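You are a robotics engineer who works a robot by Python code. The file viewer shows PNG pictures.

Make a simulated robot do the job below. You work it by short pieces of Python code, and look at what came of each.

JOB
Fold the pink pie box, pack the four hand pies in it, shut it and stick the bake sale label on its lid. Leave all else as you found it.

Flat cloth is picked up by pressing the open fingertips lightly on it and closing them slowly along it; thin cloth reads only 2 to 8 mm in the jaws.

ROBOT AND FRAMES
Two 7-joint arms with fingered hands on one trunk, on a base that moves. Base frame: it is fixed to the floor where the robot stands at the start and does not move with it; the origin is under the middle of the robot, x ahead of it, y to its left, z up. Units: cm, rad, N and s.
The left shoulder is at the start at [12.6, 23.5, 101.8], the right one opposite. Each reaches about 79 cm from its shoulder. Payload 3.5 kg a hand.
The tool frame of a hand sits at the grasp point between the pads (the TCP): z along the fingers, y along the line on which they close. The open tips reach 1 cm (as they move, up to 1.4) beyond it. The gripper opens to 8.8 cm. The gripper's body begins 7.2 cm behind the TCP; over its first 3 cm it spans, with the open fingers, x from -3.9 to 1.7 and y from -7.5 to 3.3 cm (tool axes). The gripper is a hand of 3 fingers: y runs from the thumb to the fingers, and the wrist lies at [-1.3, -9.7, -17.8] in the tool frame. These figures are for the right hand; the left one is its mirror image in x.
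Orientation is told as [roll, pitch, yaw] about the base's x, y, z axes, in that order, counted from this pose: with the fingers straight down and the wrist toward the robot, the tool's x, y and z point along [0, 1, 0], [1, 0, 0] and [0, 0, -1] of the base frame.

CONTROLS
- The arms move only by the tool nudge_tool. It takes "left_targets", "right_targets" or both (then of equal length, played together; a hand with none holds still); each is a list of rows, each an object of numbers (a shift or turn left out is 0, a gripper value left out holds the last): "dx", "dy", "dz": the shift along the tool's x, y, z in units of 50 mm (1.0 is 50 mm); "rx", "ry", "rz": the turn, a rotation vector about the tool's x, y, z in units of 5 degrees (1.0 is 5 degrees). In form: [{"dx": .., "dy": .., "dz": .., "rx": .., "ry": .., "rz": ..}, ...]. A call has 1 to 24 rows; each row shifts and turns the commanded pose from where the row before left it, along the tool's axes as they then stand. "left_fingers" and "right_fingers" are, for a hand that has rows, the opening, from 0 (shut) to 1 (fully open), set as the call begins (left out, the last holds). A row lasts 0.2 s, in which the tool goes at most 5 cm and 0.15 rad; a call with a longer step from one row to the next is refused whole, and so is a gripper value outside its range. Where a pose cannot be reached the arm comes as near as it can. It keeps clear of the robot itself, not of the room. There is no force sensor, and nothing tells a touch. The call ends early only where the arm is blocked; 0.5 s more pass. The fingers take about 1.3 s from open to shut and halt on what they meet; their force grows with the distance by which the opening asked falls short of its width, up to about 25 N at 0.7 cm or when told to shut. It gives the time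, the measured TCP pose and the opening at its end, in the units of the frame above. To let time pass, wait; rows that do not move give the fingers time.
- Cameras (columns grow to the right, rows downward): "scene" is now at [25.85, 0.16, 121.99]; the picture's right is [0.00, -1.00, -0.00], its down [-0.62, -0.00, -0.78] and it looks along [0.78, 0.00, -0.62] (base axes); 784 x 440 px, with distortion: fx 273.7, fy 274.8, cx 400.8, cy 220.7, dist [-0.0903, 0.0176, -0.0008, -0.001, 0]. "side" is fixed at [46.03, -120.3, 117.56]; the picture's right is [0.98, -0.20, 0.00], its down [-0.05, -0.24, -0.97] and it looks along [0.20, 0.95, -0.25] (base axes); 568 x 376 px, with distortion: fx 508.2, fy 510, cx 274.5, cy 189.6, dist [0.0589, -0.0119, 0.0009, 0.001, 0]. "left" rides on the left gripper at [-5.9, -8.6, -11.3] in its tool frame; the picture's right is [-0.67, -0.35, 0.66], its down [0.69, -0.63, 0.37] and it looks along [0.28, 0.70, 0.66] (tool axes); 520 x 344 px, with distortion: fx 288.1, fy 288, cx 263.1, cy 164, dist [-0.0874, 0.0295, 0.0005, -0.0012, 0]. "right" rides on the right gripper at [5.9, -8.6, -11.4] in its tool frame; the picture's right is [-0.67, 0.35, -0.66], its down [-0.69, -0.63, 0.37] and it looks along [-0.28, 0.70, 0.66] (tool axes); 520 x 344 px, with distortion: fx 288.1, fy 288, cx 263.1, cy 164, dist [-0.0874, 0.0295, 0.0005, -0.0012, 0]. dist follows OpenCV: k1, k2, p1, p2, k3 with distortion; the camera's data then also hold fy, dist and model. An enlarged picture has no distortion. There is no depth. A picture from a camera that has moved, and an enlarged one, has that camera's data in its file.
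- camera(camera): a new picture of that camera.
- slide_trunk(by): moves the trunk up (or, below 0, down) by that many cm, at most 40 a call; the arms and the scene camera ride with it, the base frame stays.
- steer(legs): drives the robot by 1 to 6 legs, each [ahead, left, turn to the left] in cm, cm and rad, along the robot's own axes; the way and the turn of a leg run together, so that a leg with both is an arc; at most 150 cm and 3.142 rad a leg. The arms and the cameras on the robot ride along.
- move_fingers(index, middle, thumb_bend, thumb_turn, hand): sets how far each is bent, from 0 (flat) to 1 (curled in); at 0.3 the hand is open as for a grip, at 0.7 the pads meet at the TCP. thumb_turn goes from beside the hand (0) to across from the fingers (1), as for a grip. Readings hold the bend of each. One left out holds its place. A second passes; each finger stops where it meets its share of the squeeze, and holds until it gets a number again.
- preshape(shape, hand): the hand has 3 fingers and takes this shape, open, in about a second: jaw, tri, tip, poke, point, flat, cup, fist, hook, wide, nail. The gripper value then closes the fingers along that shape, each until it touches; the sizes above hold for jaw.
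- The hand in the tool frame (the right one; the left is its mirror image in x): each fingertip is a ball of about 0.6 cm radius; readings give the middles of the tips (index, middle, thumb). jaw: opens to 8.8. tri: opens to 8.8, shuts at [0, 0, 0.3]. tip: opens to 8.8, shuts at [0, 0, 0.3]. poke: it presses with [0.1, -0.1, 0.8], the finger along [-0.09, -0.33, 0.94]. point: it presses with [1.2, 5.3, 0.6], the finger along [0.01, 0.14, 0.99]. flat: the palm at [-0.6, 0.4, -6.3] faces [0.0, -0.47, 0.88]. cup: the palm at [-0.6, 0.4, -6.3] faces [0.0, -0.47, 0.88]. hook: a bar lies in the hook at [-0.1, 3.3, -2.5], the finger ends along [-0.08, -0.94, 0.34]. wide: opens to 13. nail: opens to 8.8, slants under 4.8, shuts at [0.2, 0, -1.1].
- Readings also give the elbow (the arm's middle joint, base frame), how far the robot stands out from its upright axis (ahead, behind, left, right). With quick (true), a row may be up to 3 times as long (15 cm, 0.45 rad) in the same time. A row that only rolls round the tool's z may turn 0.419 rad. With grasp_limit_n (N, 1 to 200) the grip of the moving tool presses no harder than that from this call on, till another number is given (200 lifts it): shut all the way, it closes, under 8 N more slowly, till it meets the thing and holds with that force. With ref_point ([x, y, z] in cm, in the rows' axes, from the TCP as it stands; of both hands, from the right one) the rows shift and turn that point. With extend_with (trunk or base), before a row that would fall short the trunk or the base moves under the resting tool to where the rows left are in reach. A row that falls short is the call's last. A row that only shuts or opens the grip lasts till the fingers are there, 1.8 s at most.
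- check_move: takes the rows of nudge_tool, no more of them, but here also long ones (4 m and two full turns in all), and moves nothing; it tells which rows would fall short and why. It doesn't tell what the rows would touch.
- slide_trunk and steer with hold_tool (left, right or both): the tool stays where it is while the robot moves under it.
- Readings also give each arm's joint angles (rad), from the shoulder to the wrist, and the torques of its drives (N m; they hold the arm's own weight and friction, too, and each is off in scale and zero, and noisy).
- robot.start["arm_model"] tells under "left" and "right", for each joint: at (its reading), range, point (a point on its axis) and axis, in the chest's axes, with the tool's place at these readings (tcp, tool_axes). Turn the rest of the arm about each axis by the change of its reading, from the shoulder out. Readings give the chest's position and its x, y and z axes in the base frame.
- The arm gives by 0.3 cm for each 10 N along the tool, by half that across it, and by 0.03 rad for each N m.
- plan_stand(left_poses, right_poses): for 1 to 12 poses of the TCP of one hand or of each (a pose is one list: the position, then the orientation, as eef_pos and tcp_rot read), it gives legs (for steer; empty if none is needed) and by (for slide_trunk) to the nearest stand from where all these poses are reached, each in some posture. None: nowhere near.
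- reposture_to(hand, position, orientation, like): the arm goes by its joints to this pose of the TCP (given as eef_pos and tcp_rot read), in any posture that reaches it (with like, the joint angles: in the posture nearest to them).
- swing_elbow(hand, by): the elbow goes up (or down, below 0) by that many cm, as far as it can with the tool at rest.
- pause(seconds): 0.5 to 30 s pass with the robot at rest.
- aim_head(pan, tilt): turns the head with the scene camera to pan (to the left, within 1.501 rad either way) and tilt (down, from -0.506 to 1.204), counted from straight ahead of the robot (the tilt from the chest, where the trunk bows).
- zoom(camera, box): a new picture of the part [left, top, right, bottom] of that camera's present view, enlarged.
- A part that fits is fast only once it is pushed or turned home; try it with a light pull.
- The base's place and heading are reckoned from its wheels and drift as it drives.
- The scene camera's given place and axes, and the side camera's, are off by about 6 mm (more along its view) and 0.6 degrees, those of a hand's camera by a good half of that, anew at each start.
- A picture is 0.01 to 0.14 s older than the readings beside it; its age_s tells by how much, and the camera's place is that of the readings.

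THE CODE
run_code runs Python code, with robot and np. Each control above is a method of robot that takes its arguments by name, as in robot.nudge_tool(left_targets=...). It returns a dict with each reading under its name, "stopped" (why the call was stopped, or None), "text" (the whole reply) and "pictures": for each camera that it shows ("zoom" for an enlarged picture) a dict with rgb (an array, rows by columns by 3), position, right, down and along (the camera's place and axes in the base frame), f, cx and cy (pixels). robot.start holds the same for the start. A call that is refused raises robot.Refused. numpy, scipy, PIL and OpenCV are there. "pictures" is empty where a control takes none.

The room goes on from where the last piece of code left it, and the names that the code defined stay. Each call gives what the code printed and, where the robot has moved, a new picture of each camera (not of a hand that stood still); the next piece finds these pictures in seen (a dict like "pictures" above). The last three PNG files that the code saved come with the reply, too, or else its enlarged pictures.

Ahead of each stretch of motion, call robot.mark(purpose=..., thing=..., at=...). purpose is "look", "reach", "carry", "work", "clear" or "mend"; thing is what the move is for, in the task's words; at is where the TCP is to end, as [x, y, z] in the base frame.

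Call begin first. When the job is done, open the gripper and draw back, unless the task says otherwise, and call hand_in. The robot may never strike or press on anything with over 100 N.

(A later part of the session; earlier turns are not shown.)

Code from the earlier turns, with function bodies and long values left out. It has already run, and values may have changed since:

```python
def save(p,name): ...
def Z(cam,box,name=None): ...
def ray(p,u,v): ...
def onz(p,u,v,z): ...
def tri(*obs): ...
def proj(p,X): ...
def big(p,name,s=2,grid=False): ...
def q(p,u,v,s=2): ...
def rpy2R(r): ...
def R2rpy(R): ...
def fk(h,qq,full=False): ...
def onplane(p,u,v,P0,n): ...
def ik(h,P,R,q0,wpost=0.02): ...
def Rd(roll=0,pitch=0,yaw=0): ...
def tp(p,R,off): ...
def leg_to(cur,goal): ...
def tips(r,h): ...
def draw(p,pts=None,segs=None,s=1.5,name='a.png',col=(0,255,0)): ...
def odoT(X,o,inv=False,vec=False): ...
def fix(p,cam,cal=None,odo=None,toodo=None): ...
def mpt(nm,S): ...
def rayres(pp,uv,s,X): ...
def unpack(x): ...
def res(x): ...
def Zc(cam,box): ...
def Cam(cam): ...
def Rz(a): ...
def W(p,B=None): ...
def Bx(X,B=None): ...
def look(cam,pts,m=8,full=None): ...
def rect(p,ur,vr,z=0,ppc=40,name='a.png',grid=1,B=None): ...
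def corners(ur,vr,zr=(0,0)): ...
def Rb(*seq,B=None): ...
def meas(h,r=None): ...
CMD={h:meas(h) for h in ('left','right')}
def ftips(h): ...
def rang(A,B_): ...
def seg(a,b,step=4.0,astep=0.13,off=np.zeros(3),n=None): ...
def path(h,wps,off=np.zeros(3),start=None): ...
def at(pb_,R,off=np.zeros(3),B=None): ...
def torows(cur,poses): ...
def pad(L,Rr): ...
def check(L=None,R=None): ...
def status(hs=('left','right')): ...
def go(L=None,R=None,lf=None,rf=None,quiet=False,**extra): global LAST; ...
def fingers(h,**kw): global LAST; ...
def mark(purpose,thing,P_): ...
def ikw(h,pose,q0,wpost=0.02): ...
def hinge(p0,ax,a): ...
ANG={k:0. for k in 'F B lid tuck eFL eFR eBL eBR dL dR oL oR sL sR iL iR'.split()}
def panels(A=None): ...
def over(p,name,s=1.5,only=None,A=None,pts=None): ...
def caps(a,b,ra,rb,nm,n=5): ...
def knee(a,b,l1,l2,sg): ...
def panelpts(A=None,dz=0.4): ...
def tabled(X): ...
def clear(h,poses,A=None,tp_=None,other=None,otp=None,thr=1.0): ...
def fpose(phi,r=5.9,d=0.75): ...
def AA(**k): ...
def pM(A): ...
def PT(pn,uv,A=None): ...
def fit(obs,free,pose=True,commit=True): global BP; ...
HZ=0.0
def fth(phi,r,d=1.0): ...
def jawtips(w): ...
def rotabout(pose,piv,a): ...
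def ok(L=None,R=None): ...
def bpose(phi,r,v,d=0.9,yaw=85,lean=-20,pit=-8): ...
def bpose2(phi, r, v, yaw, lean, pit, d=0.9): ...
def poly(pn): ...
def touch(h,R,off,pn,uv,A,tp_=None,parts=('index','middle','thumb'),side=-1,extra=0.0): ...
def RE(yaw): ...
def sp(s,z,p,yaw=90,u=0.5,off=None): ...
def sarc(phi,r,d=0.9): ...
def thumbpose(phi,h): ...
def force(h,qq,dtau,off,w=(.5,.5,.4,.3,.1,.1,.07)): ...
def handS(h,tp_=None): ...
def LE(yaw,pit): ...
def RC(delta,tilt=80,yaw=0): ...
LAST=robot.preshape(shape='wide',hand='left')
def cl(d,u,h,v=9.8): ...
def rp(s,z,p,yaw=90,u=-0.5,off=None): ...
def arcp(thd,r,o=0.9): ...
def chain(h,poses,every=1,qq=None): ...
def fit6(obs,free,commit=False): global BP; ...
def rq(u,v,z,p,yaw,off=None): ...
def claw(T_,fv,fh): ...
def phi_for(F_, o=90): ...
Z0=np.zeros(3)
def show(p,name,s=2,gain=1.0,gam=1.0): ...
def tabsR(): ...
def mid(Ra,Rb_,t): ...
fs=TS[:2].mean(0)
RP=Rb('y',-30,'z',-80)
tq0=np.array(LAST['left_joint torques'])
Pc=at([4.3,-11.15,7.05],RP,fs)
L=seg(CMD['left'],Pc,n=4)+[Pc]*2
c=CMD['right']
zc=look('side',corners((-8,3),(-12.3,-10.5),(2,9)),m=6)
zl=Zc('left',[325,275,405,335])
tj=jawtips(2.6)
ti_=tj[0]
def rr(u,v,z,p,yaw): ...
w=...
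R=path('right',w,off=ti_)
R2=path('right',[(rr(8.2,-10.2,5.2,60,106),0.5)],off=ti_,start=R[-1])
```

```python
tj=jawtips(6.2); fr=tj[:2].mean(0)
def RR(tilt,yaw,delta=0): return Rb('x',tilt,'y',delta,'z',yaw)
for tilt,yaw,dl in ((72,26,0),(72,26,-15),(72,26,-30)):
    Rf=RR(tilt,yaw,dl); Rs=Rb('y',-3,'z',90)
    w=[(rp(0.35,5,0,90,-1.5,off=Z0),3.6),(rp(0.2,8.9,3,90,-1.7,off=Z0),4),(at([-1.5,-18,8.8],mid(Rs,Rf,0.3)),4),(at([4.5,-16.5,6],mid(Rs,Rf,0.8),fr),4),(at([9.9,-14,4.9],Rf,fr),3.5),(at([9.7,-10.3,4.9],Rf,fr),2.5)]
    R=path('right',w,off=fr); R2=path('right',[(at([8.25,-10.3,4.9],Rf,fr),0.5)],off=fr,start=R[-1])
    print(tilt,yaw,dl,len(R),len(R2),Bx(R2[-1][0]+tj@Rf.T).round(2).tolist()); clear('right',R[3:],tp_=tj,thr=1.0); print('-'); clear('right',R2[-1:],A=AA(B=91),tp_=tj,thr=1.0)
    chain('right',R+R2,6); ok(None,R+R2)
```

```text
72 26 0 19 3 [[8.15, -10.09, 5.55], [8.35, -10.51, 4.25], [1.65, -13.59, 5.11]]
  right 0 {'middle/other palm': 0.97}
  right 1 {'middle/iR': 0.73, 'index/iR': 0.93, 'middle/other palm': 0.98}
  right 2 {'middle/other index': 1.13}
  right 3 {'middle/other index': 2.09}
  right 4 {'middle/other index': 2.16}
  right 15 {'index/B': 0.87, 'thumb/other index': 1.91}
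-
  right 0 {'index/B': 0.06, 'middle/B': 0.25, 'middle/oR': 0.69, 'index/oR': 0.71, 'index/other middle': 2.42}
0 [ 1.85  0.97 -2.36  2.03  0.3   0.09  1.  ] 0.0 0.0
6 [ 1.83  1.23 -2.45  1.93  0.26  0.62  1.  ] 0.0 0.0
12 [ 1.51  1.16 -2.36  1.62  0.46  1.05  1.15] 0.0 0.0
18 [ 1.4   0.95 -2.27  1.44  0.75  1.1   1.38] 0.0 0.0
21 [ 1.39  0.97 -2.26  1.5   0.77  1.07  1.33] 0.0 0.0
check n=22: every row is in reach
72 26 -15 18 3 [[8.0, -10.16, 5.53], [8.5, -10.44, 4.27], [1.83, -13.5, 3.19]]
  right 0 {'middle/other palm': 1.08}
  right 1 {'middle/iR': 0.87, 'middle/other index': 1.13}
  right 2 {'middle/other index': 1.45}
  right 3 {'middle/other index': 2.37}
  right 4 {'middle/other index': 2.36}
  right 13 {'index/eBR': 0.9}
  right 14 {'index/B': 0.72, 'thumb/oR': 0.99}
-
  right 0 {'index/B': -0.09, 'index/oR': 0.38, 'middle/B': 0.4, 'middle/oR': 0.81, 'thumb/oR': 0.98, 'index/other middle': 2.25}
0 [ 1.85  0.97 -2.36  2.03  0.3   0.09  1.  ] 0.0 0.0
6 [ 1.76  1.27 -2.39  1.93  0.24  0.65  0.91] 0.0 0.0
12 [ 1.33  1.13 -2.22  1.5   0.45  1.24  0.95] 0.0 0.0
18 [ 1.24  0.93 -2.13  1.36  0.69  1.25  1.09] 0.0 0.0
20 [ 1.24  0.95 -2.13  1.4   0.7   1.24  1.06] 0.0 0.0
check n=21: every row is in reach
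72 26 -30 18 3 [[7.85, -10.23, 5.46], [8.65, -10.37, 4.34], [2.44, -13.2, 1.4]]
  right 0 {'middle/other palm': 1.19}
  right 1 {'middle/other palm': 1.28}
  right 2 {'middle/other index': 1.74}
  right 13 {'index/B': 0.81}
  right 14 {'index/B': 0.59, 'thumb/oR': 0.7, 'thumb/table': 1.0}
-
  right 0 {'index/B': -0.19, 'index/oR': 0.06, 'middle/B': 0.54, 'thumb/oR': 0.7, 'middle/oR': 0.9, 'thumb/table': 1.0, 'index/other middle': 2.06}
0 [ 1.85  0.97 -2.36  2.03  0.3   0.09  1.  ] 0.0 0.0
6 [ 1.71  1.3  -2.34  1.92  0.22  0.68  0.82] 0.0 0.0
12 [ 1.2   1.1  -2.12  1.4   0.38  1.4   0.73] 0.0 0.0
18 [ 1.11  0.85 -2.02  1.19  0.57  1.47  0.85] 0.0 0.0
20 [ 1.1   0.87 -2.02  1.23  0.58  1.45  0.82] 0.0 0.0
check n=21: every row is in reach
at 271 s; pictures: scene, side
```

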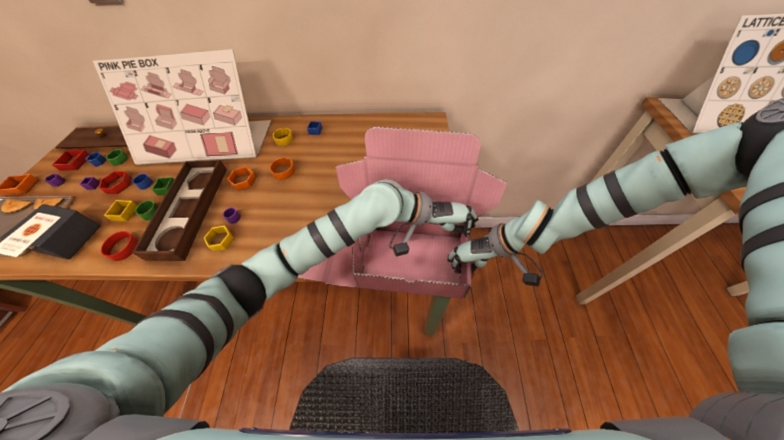

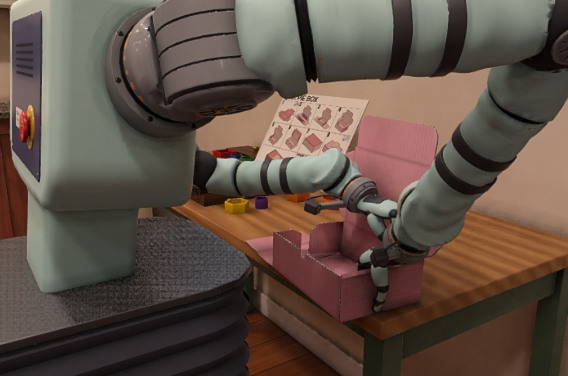

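```python
Rf=RR(72,26,-10); Rs=Rb('y',-3,'z',90)
w=[(rp(0.3,5,0,90,-2.1,off=Z0),3.6),(rp(0.0,9.0,3,90,-2.8,off=Z0),4),(at([-2.5,-18.3,8.8],mid(Rs,Rf,0.27)),4),(at([4.5,-16.5,6],mid(Rs,Rf,0.8),fr),4),(at([9.9,-14,5.0],Rf,fr),3.5),(at([9.7,-10.2,5.0],Rf,fr),2.5)]
R=path('right',w,off=fr); R2=path('right',[(at([8.2,-10.2,5.0],Rf,fr),0.4)],off=fr,start=R[-1])
clear('right',R[2:],tp_=tj,thr=0.8)
Pd=at([4.3,-11.2,7.72],RP,fs); L=seg(CMD['left'],Pd,n=2)
if ok(L,R+R2):
    mark('work','pink pie box: stand the back wall upright',R2[-1][0])
    go(L=L,R=R+R2+[R2[-1]],rf=0.7,grasp_limit_n=200)
    print(force('left',np.array(LAST['left_joint angles']),np.array(LAST['left_joint torques'])-tq0,fs))
    zl=Zc('left',[325,275,405,335]); show(zl,'a2.png',2,1.8,0.7)
    z3=look('side',corners((-9,10),(-14,14),(0,9))); over(z3,'a3.png',1.6,A=AA(B=90),only=['base','B','eBL','oR'])
    over(Cam('right'),'a_right.png',2,A=AA(B=90),only=['base','B','oR','sR'])
```

```text
right 0 {'palm/other palm': 1.97}
  right 2 {'middle/other palm': 2.19}
  right 3 {'middle/other palm': 2.13}
  right 17 {'index/B': 0.75}
check n=24: every row is in reach
t 277.5
left tcp [  4.21 -11.17   8.2 ] err [0.07 0.03 0.26] [-0.3 -0.3 -0.3] w 0.02 bend [0.72, 0.71, 0.71, 1.0]
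   tips [[3.73, -11.08, 7.88], [5.23, -11.28, 7.95], [4.4, -11.11, 8.14]] tq [7.8, 2.95, 1.55, 0.83, -0.48, -0.79, 0.09] q [0.82, 0.29, -0.83, 1.54, 1.6, -0.84, -0.52] elb [-16.  28.  16.]
right tcp [  5.31 -12.36   4.66] err [ 0.2  -0.12 -0.04] [-0.2  0.3 -0.3] w 6.13 bend [0.41, 0.42, 0.43, 0.99]
   tips [[8.42, -10.39, 5.65], [8.7, -10.69, 4.36], [1.77, -13.72, 4.06]] tq [7.65, 4.7, 3.3, 0.91, -0.19, 0.59, -0.1] q [1.18, 1.04, -1.98, 1.48, 0.62, 1.05, 1.25] elb [ -8. -43.  32.]
(array([-0.599, -1.997,  7.694]), array([ 0.19,  0.07,  0.02, -0.41,  0.07,  0.03,  0.11]))
at 277 s; pictures: scene, right, side, a2.png, a3.png, a_right.png
```

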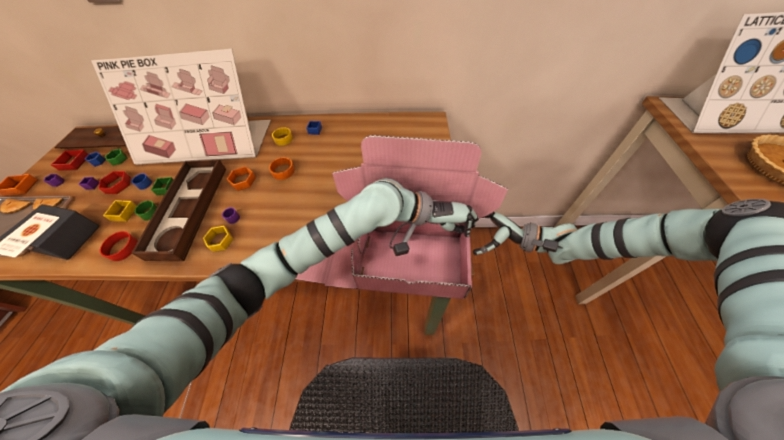

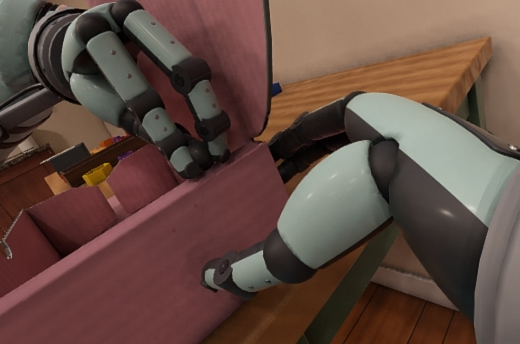

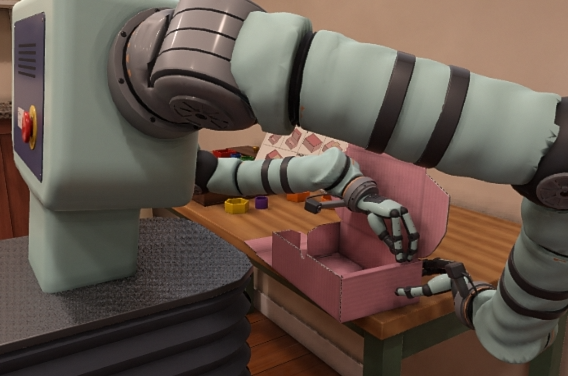

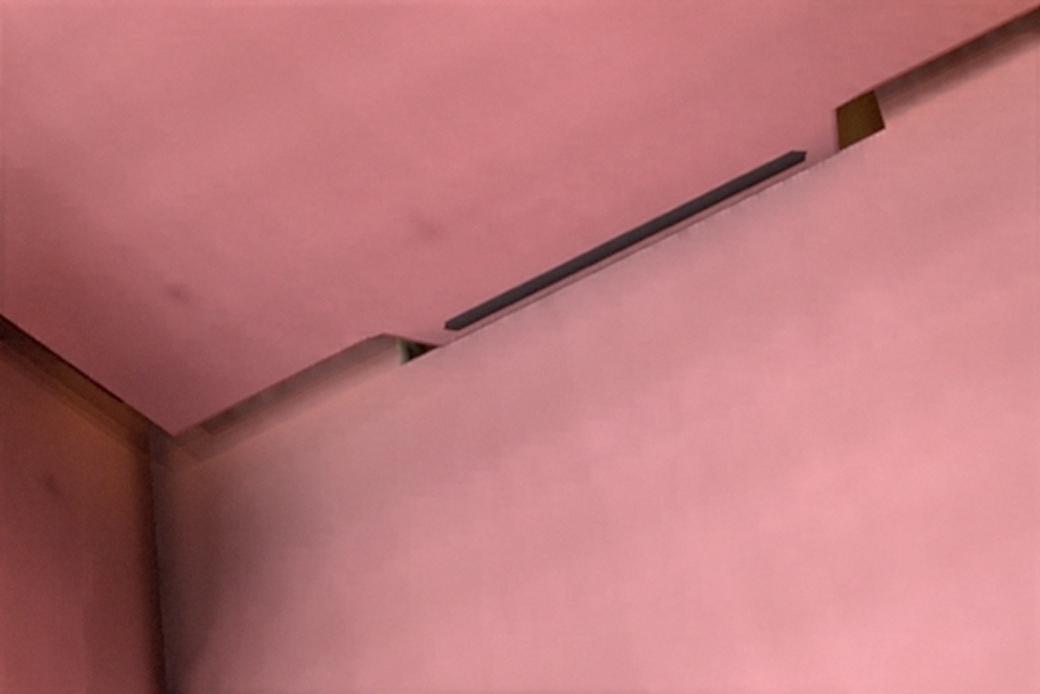

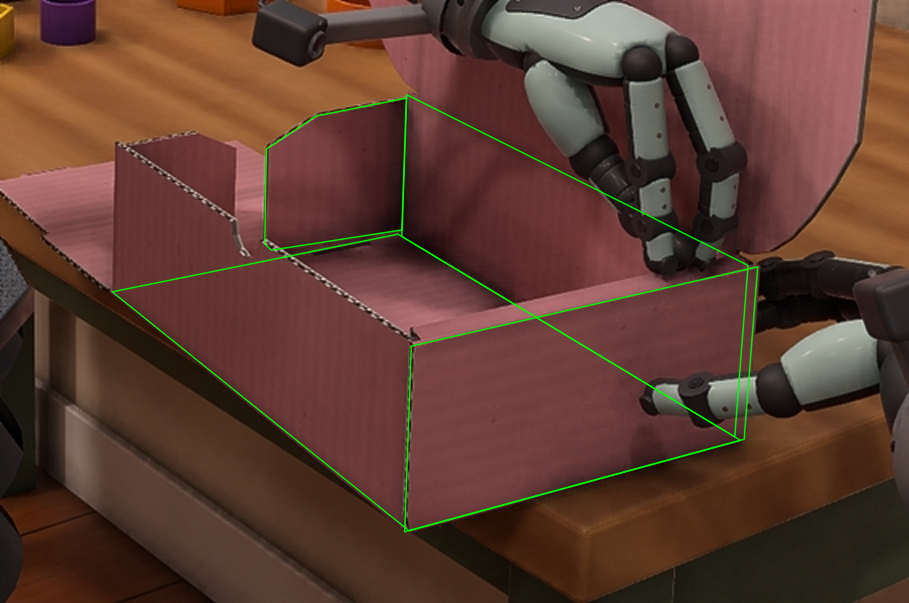

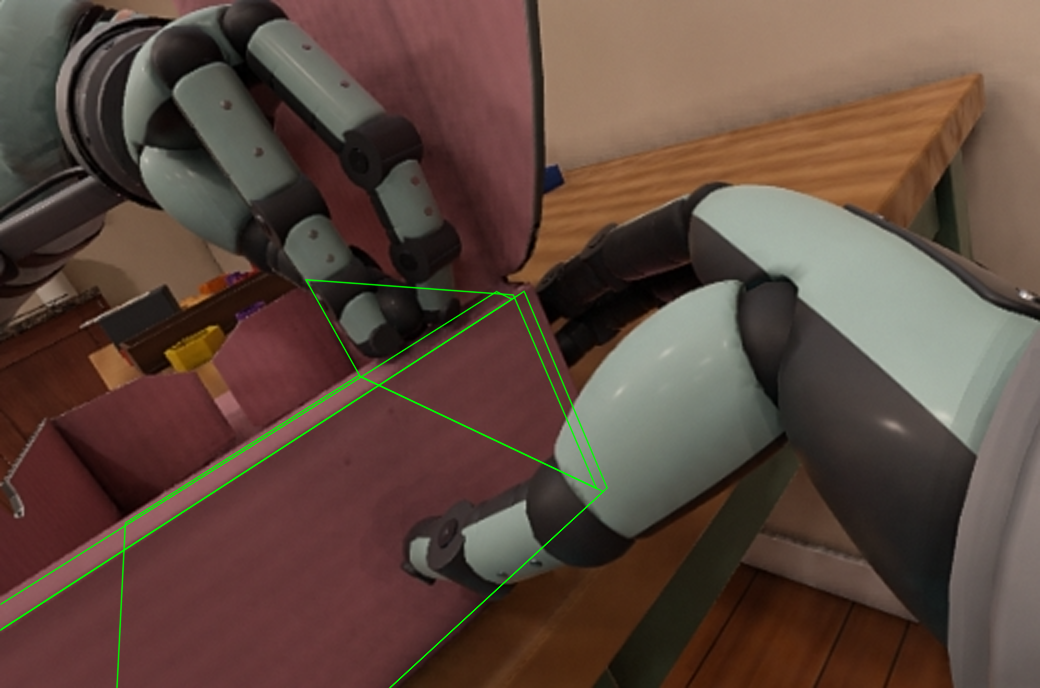

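```python
zs2=look('scene',corners((-8,-6.8),(-12.2,-10.6),(6.5,7.6)),m=2); show(zs2,'a2.png',1.3,1.3,0.8)
zc=look('side',corners((-8,-6.8),(-12.2,-10.6),(6.3,7.6)),m=4); show(zc,'a3.png',1.6,1.5,0.8)
zl=look('left',corners((-8,-6.5),(-12.2,-10.6),(5.5,7.6)),m=6); show(zl,'a1.png',1.8,1.6,0.75)
```

```text
at 277 s; pictures: a2.png, a3.png, a1.png
```

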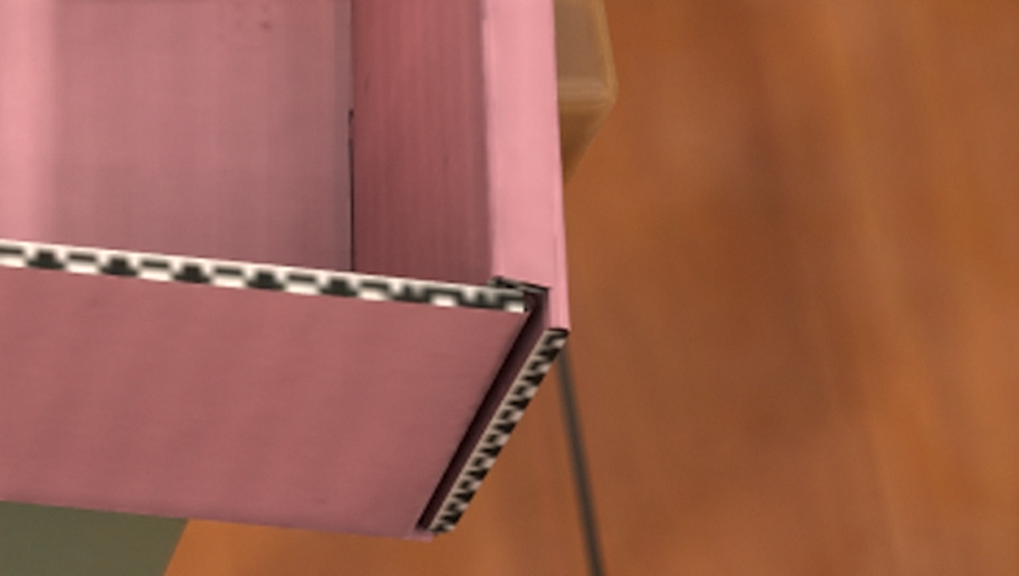

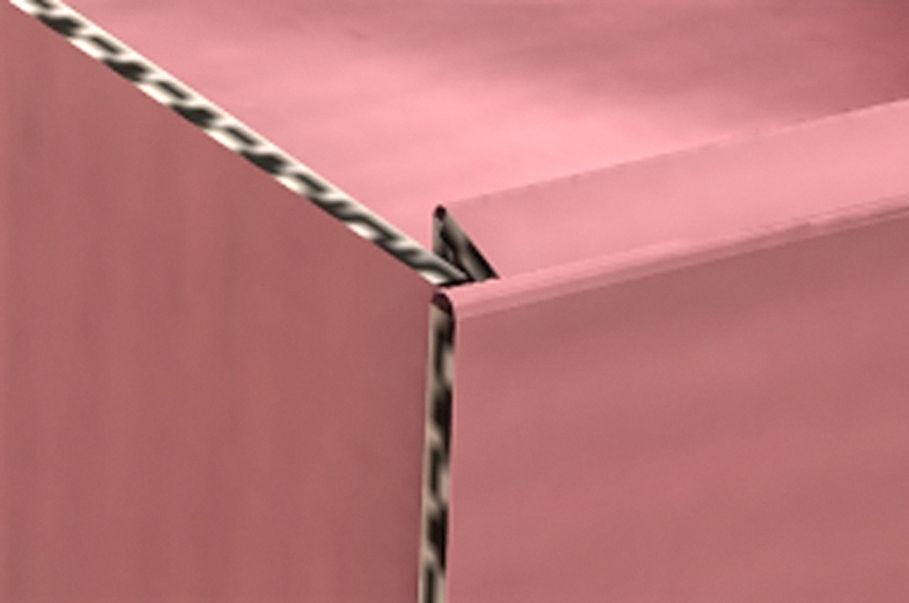

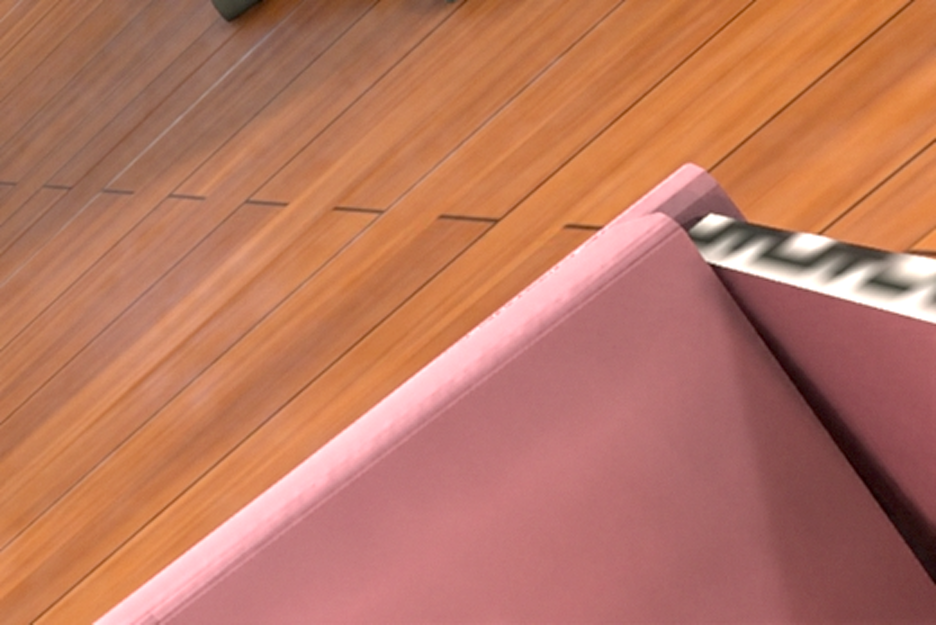

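```python
tw2=np.array([[-0.52,4.6,0.2],[0.88,4.7,0.25],[0,-4.75,0.1]]); fw=tw2[:2].mean(0)
RQ=Rb('y',-14,'z',-22)
P1=at([4.0,-11.0,9.6],RP,fs); P2=at([0,-11.2,11.2],RQ,fw)
L=path('left',[(P1,2),(P2,3)])
print(len(L),Bx(P2[0]+tw2@RQ.T).round(2).tolist())
clear('left',L[:4],thr=1.0); print('-'); clear('left',L[2:],tp_=tw2,thr=1.2)
P3=at([0,-11.2,7.6],RQ,fw)
chain('left',L+[P3],3)
if ok(L+[P3]):
    mark('reach','pink pie box: front wall and top of the right wall',P2[0])
    go(L=L[:2],quiet=True); go(L=L[2:]+[P2]*3,lf=0.63)
    print(LAST['left_fingertips'])
    zs2=look('scene',corners((-8,-6.8),(-12.2,-10.6),(6.5,7.6)),m=4); show(zs2,'a2.png',1.3,1.3,0.8)
    z3=look('side',corners((-9,10),(-14,14),(0,9))); over(z3,'a3.png',1.6,A=AA(B=90),only=['base','B','eBL','oR','F','eFL'])
    over(Cam('left'),'a_left.png',2,A=AA(B=90),only=['base','F','oR','sR'])
```

```text
10 [[-0.31, -11.83, 11.21], [0.31, -10.57, 11.19], [-8.55, -7.94, 9.05]]
-
  left 6 {'thumb/F': 1.04}
0 [ 0.84  0.31 -0.83  1.57  1.59 -0.86 -0.45] 0.0 0.0
3 [ 0.62  0.21 -0.76  1.86  0.92 -1.09  0.24] 0.0 0.0
6 [ 0.43  0.01 -0.78  2.02  0.5  -1.45  0.63] 0.0 0.0
9 [ 0.26 -0.2  -0.88  2.04  0.14 -1.74  0.89] 0.0 0.0
10 [ 0.26 -0.12 -0.91  1.98  0.1  -1.61  0.93] 0.0 0.0
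check n=11: every row is in reach
t 281.6
left tcp [-4.32 -9.47 10.36] err [-0.02  0.19  0.07] [-0.4 -0.1 -0.2] w 8.12 bend [0.34, 0.33, 0.33, 0.98]
   tips [[-0.59, -11.53, 11.01], [0.36, -10.4, 11.2], [-8.5, -7.79, 9.04]] tq [6.35, -3.82, 1.63, 4.22, -0.26, 0.13, 0.1] q [0.5, -0.01, -0.99, 2.07, 0.34, -1.88, 1.25] elb [-25.  20.  10.]
right tcp [  5.08 -12.33   4.5 ] err [-0.03 -0.09 -0.2 ] [-0.3  0.3 -0.1] w 6.09 bend [0.42, 0.42, 0.43, 0.99]
   tips [[8.09, -10.21, 5.56], [8.46, -10.65, 4.2], [1.55, -13.7, 3.9]] tq [7.72, 5.67, 3.58, 0.27, 0.05, 0.53, -0.06] q [1.2, 1.02, -2.01, 1.48, 0.64, 1.06, 1.23] elb [ -8. -43.  32.]
[[-0.5, 4.26, 0.42], [0.9, 4.75, 0.34], [-0.02, -4.69, 0.17]]
at 282 s; pictures: scene, left, side, a2.png, a3.png, a_left.png
```

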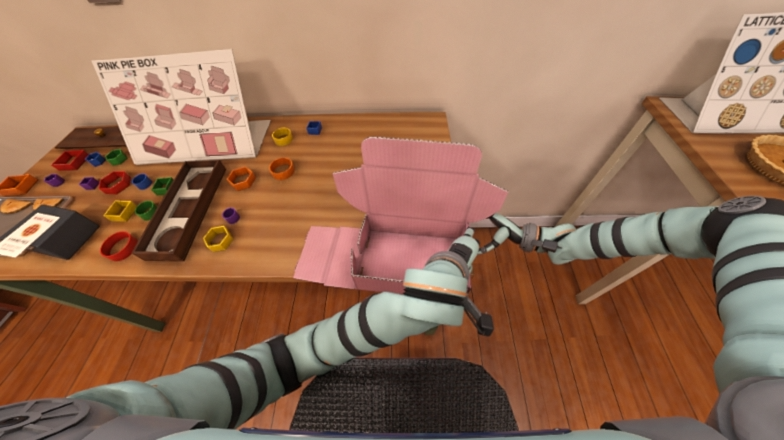

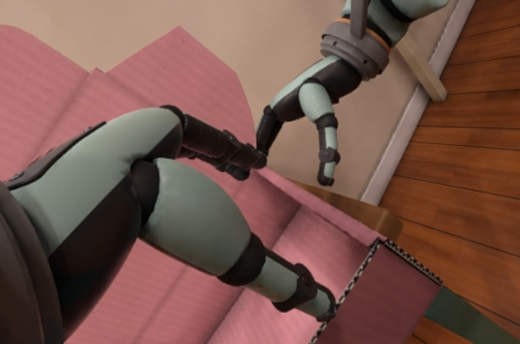

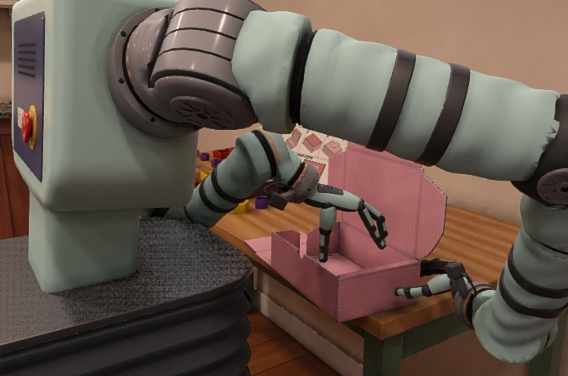

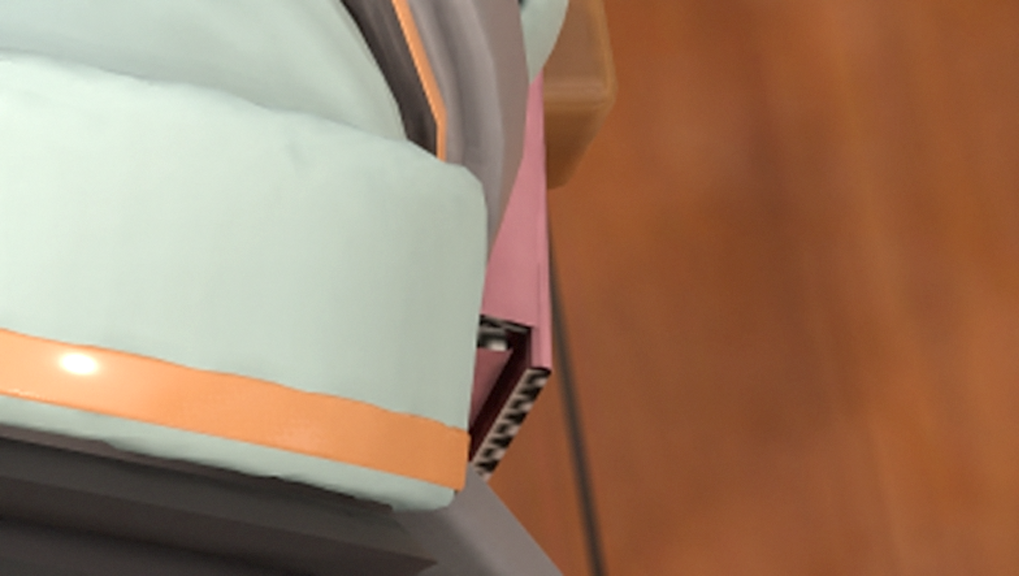

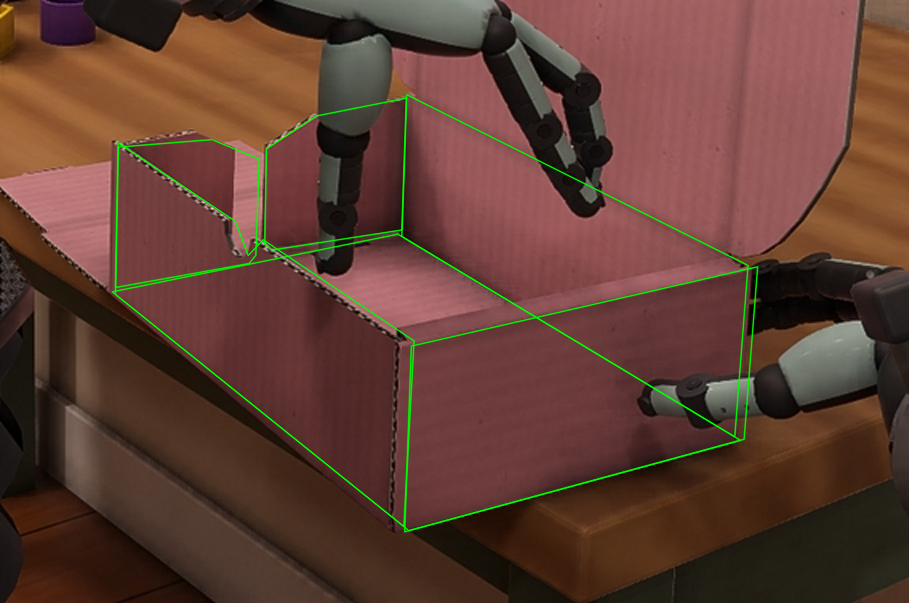

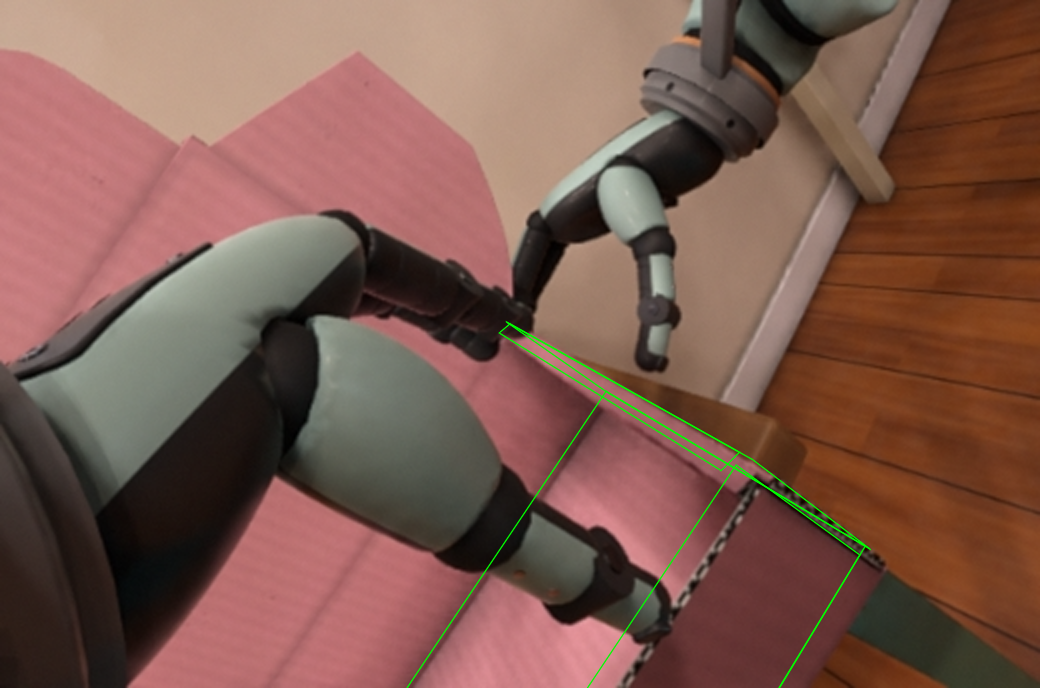

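```python
zl=Zc('left',[345,215,425,275]); show(zl,'a1.png',2,1.4,0.8)
zc=look('side',corners((-8.6,-7.2),(-12.2,-10.6),(6.3,7.6)),m=4); show(zc,'a3.png',1.6,1.5,0.8)
zr=look('right',corners((6,8.5),(-12.2,-10.6),(6,8)),m=6); show(zr,'a2.png',1.8,1.6,0.8)
```

```text
at 282 s; pictures: a1.png, a3.png, a2.png
```

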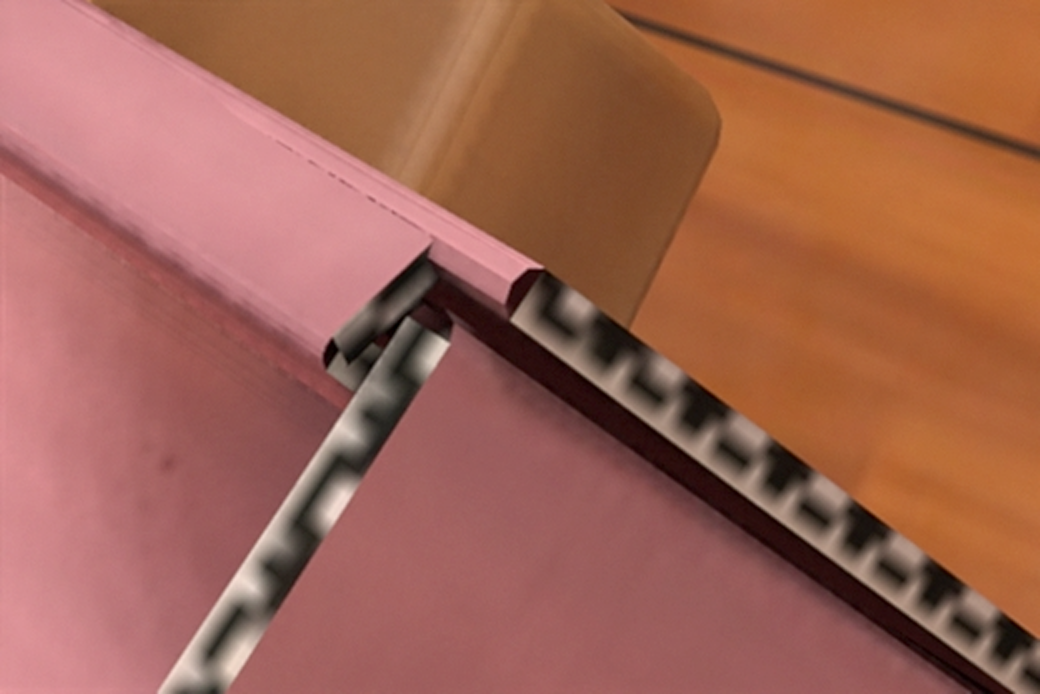

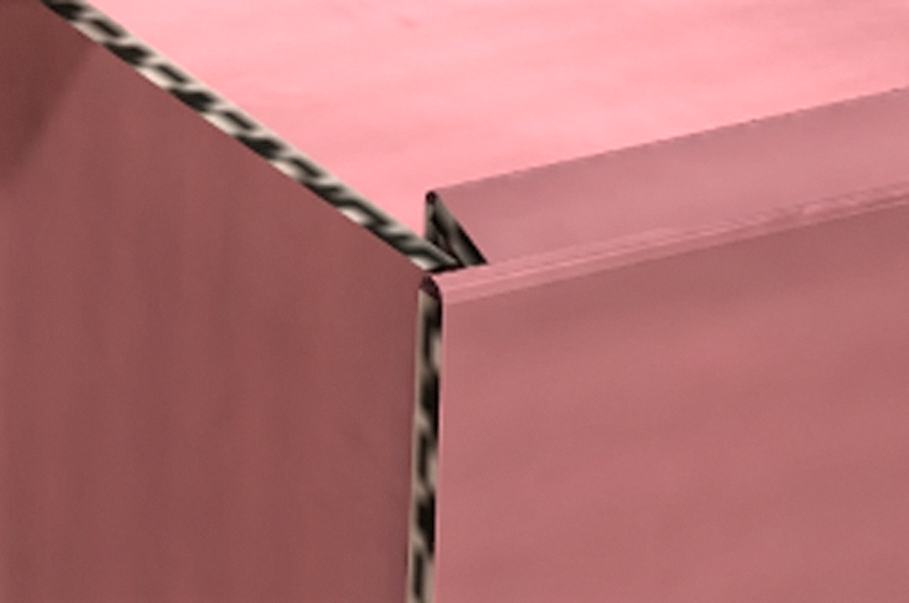

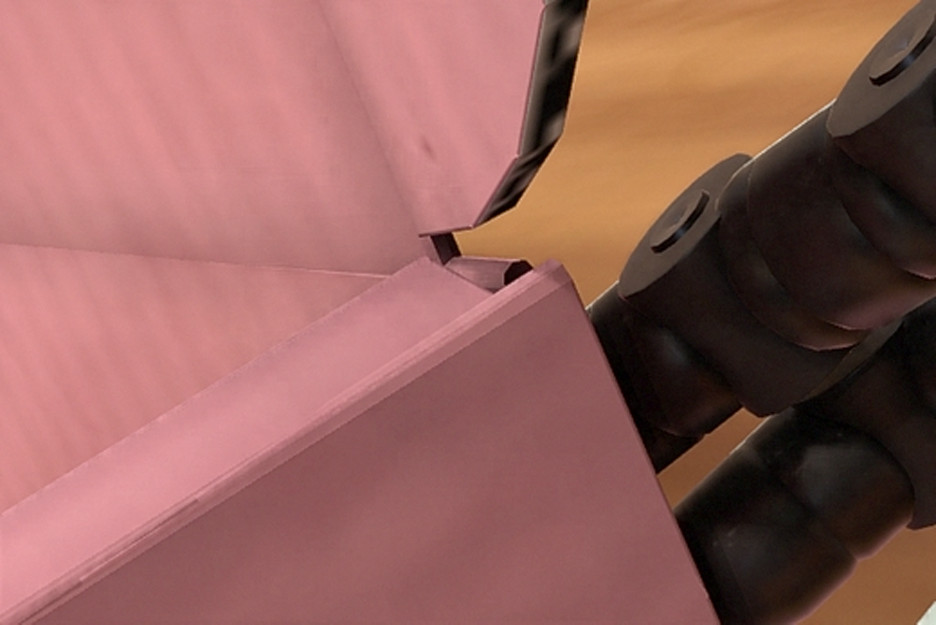

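```python
HZ_old=HZ; print(HZ)
HZ=-0.15
ANG.update(sR=60,iR=120,oR=90,B=90,F=91.2,eFL=78,eBL=85)
z3=look('side',corners((-9,10),(-14,14),(0,9))); z1=look('scene',corners((-10,10),(-14,20),(0,8)))
over(z3,'a3.png',1.6,only=[]); over(z1,'a1.png',1.5,only=[])
```

```text
0.0
at 282 s; pictures: a3.png, a1.png
```

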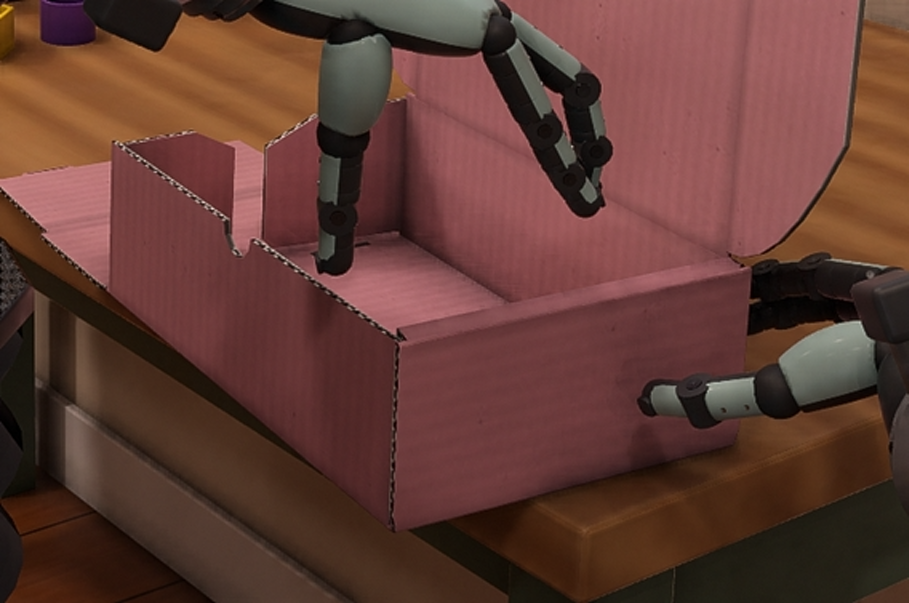

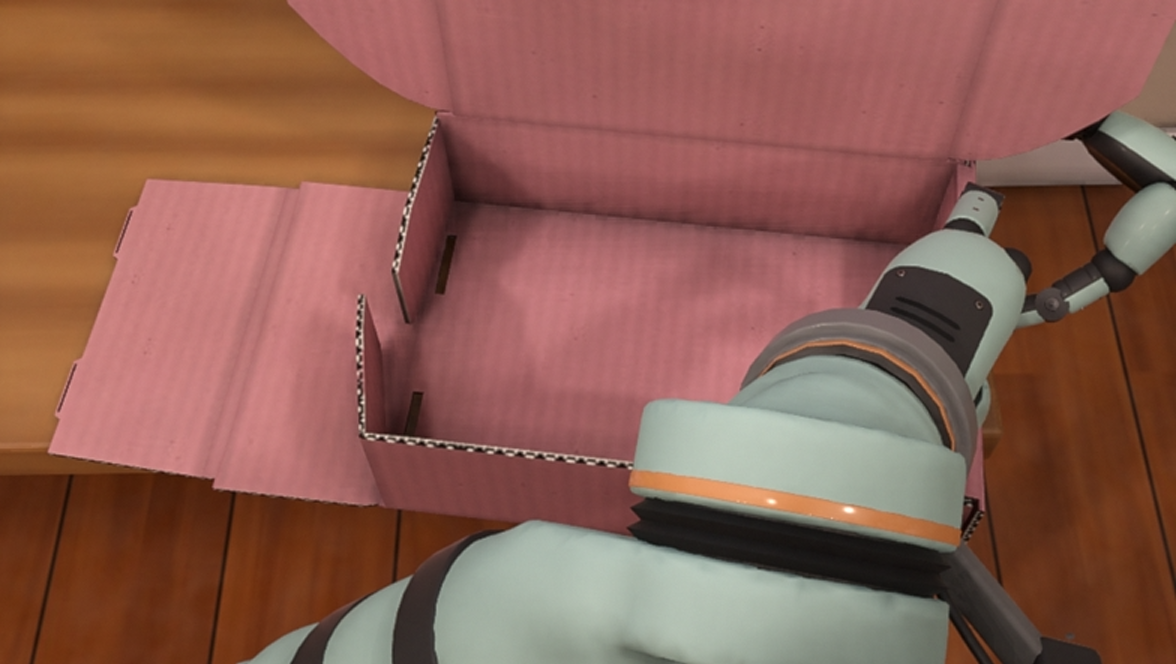

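```python
m_=-0.15
obs=[(z3,1.6,[('oR',(-7.8,-18.95,m_),(398,344)),('oR',(7.8,-18.95,m_),(750,270)),('F',(-14.75,11.5,m_),(114,143)),('B',(14.72,11.5,m_),(409,97)),('base',(-7.8,-11.82,m_),(392,524)),('eBL',(12.97,18.7,m_),(265,147)),('eFL',(-12.97,18.7,0),(235,148)),('base',(7.47,11.3),(400,232))]),
     (z1,1.5,[('F',(-14.75,11.5,m_),(362,435)),('B',(14.72,11.5,m_),(437,114)),('oR',(-7.8,-18.95,m_),(978,498)),('oL',(-7.8,18.95),(214,487)),('oL',(7.8,18.95),(302,183)),('iL',(7.08,26.5),(147,180)),('iL',(-7.08,26.5),(49,452)),('base',(2.47,11.15),(440,293)),('base',(5.62,11.15),(451,236)),('base',(-2.47,11.15),(417,393)),('eBL',(12.97,18.7,m_),(396,271)),('eFL',(-12.97,18.7,m_),(360,296))])]
fit(obs,['F','B','oR','eBL','eFL']); status()
over(Cam('left'),'a_left.png',2,only=['base','F','oR','sR'])
tw2=ftips('left').copy(); fw=tw2[:2].mean(0); tl2=tw2[2]
CMD['left']=meas('left')
RS=Rb('y',24,'z',-14)
Pm=at([2.2,-6.5,6.5],mid(RQ,RS,0.6),fw); Pn=at([1.9,-6.3,1.6],RS,fw); Po=at([1.9,-6.3,0.05],RS,fw)
L=path('left',[(at([1.5,-8.5,10.6],mid(RQ,RS,0.25),fw),3),(Pm,3),(Pn,2.5)],off=fw)
print(len(L),Bx(Pn[0]+tw2@RS.T).round(2).tolist()); clear('left',L,thr=1.0)
chain('left',L+[Po],2); ok(L+[Po])
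```

```text
pose in T [-12.95 -14.57   0.  ] rot -7.1 {'F': 90.6, 'B': 89.0, 'oR': 90.8, 'eBL': 85.3, 'eFL': 75.1} res [0.15 0.02 0.06 0.08 0.36 0.11 0.06 0.26 0.01 0.12 0.29 0.03 0.12 0.07 0.05 0.07 0.09 0.11 0.06 0.09]
left tcp [-4.12 -9.63 10.36] err [-0.02  0.19  0.07] [-0.4 -0.1 -0.2] w 8.12 bend [0.34, 0.33, 0.33, 0.98]
   tips [[-0.37, -11.66, 11.01], [0.57, -10.53, 11.2], [-8.31, -7.99, 9.04]] tq [6.35, -3.82, 1.63, 4.22, -0.26, 0.13, 0.1] q [0.5, -0.01, -0.99, 2.07, 0.34, -1.88, 1.25] elb [-25.  20.  10.]
right tcp [  5.31 -12.41   4.5 ] err [-0.03 -0.09 -0.2 ] [-0.3  0.3 -0.1] w 6.09 bend [0.42, 0.42, 0.43, 0.99]
   tips [[8.29, -10.27, 5.56], [8.67, -10.7, 4.2], [1.79, -13.82, 3.9]] tq [7.72, 5.67, 3.58, 0.27, 0.05, 0.53, -0.06] q [1.2, 1.02, -2.01, 1.48, 0.64, 1.06, 1.23] elb [ -8. -43.  32.]
7 [[1.5, -6.92, 1.66], [2.3, -5.68, 1.54], [-6.22, -4.5, 5.53]]
  left 3 {'thumb/F': 0.74}
  left 4 {'thumb/F': 0.26}
  left 5 {'thumb/F': 0.32}
  left 6 {'thumb/F': 0.52, 'middle/base': 0.97}
0 [ 0.49 -0.05 -0.89  2.05  0.45 -1.97  1.21] 0.0 0.0
2 [ 0.48 -0.15 -0.73  1.96  0.62 -2.17  1.18] 0.0 0.0
4 [ 0.49 -0.25 -0.6   1.79  0.7  -2.3   1.19] 0.0 0.0
6 [ 0.53 -0.32 -0.5   1.6   0.74 -2.38  1.22] 0.0 0.0
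7 [ 0.53 -0.29 -0.53  1.58  0.73 -2.31  1.2 ] 0.0 0.0
check n=8: every row is in reach
at 282 s; pictures: scene, side, a_left.png
```

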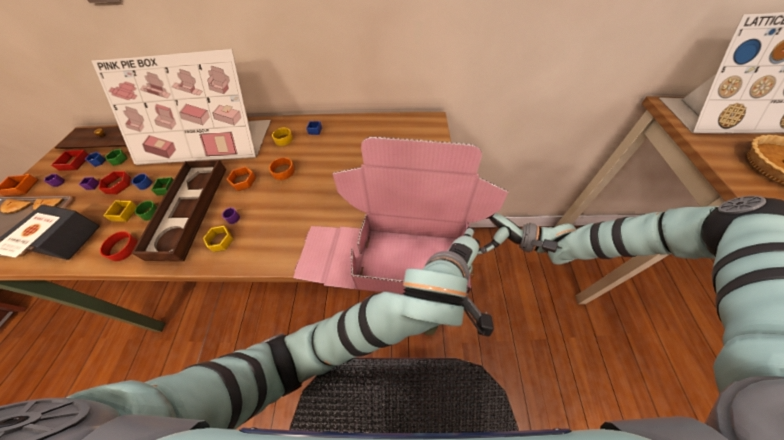

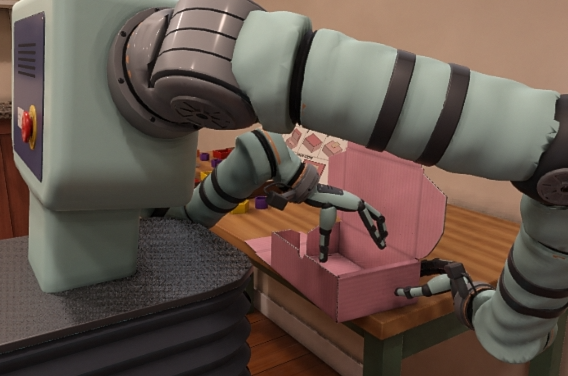

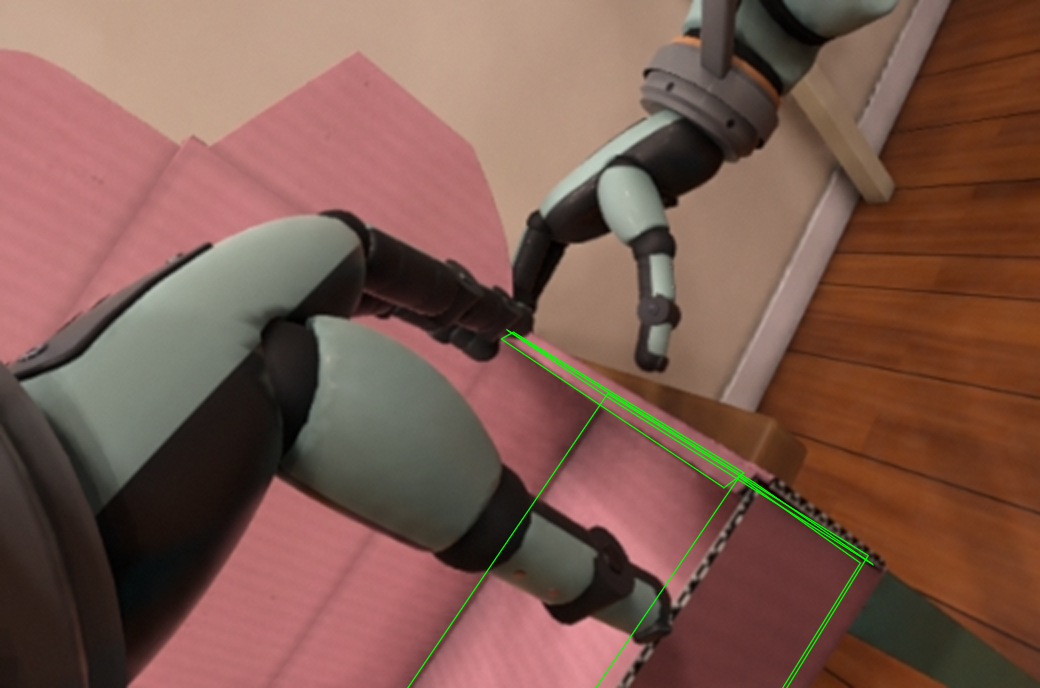

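```python
Pm=at([2.4,-6.5,6.5],mid(RQ,RS,0.6),fw); Pn=at([1.6,-6.3,1.6],RS,fw); Po=at([1.4,-6.3,0.0],RS,fw)
L=path('left',[(at([1.6,-8.5,10.6],mid(RQ,RS,0.25),fw),3),(Pm,3),(Pn,2.5),(Po,0.6)],off=fw)
mark('work','pink pie box: ease the front wall out from under the strip',Po[0])
tq0=None
go(L=L+[Po]); print(LAST['left_fingertips'])
Pp=at([0.95,-6.2,0.1],RS,fw)
go(L=seg(Po,Pp,n=3)+[Pp]*3,lf=0.725); print(LAST['left_fingertips'])
zc=look('side',corners((-8.6,-7.2),(-12.2,-10.6),(6.3,7.6)),m=4); show(zc,'a3.png',1.6,1.5,0.8)
z3=look('side',corners((-9,10),(-14,14),(0,9))); over(z3,'a1.png',1.6,only=['base','B','eBL','oR','F','eFL'])
over(Cam('left'),'a_left.png',2,only=['base','F','oR','sR'])
```

```text
t 284.3
left tcp [-2.22 -5.72  2.73] err [ 0.27 -0.18  0.55] [ 0.3 -1.5  0.2] w 7.94 bend [0.34, 0.35, 0.33, 0.98]
   tips [[1.33, -7.08, 0.7], [1.99, -5.73, 0.91], [-6.49, -4.71, 4.38]] tq [3.33, -0.63, -0.55, 0.39, 1.23, 0.47, 0.08] q [0.83, 0.06, -0.91, 1.63, 1.2, -2.21, 1.66] elb [-17.  21.  16.]
right tcp [  5.26 -12.39   4.49] err [-0.07 -0.07 -0.21] [-0.3  0.2 -0.1] w 6.09 bend [0.42, 0.42, 0.43, 0.99]
   tips [[8.25, -10.25, 5.55], [8.63, -10.67, 4.19], [1.74, -13.8, 3.88]] tq [7.97, 5.85, 3.37, 0.21, 0.09, 0.51, -0.09] q [1.2, 1.02, -2.01, 1.48, 0.64, 1.07, 1.23] elb [ -8. -43.  32.]
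[[-0.5, 4.26, 0.42], [0.97, 4.48, 0.12], [-0.02, -4.69, 0.17]]
t 286.0
left tcp [-2.7  -5.5   2.87] err [ 0.24 -0.06  0.59] [ 0.  -1.6  0.5] w 10.28 bend [0.3, 0.3, 0.27, 1.0]
   tips [[1.49, -7.03, 0.76], [1.88, -5.73, 0.73], [-7.35, -4.34, 4.84]] tq [4.06, 0.32, -0.26, -1.37, 0.9, 0.63, 0.07] q [0.87, 0.1, -0.96, 1.66, 1.25, -2.18, 1.7] elb [-16.  21.  16.]
right tcp [  5.34 -12.51   4.67] err [-0.   -0.19 -0.03] [-0.4  0.2 -0.2] w 6.03 bend [0.42, 0.42, 0.43, 0.99]
   tips [[8.27, -10.51, 5.62], [8.7, -10.81, 4.37], [1.81, -13.91, 4.06]] tq [7.73, 5.08, 3.26, 0.21, -0.06, 0.51, -0.03] q [1.2, 1.02, -2.01, 1.47, 0.64, 1.07, 1.23] elb [ -8. -43.  32.]
[[-0.53, 4.9, 0.25], [0.82, 4.98, 0.26], [0.06, -5.18, 0.01]]
at 286 s; pictures: scene, left, side, a3.png, a1.png, a_left.png
```

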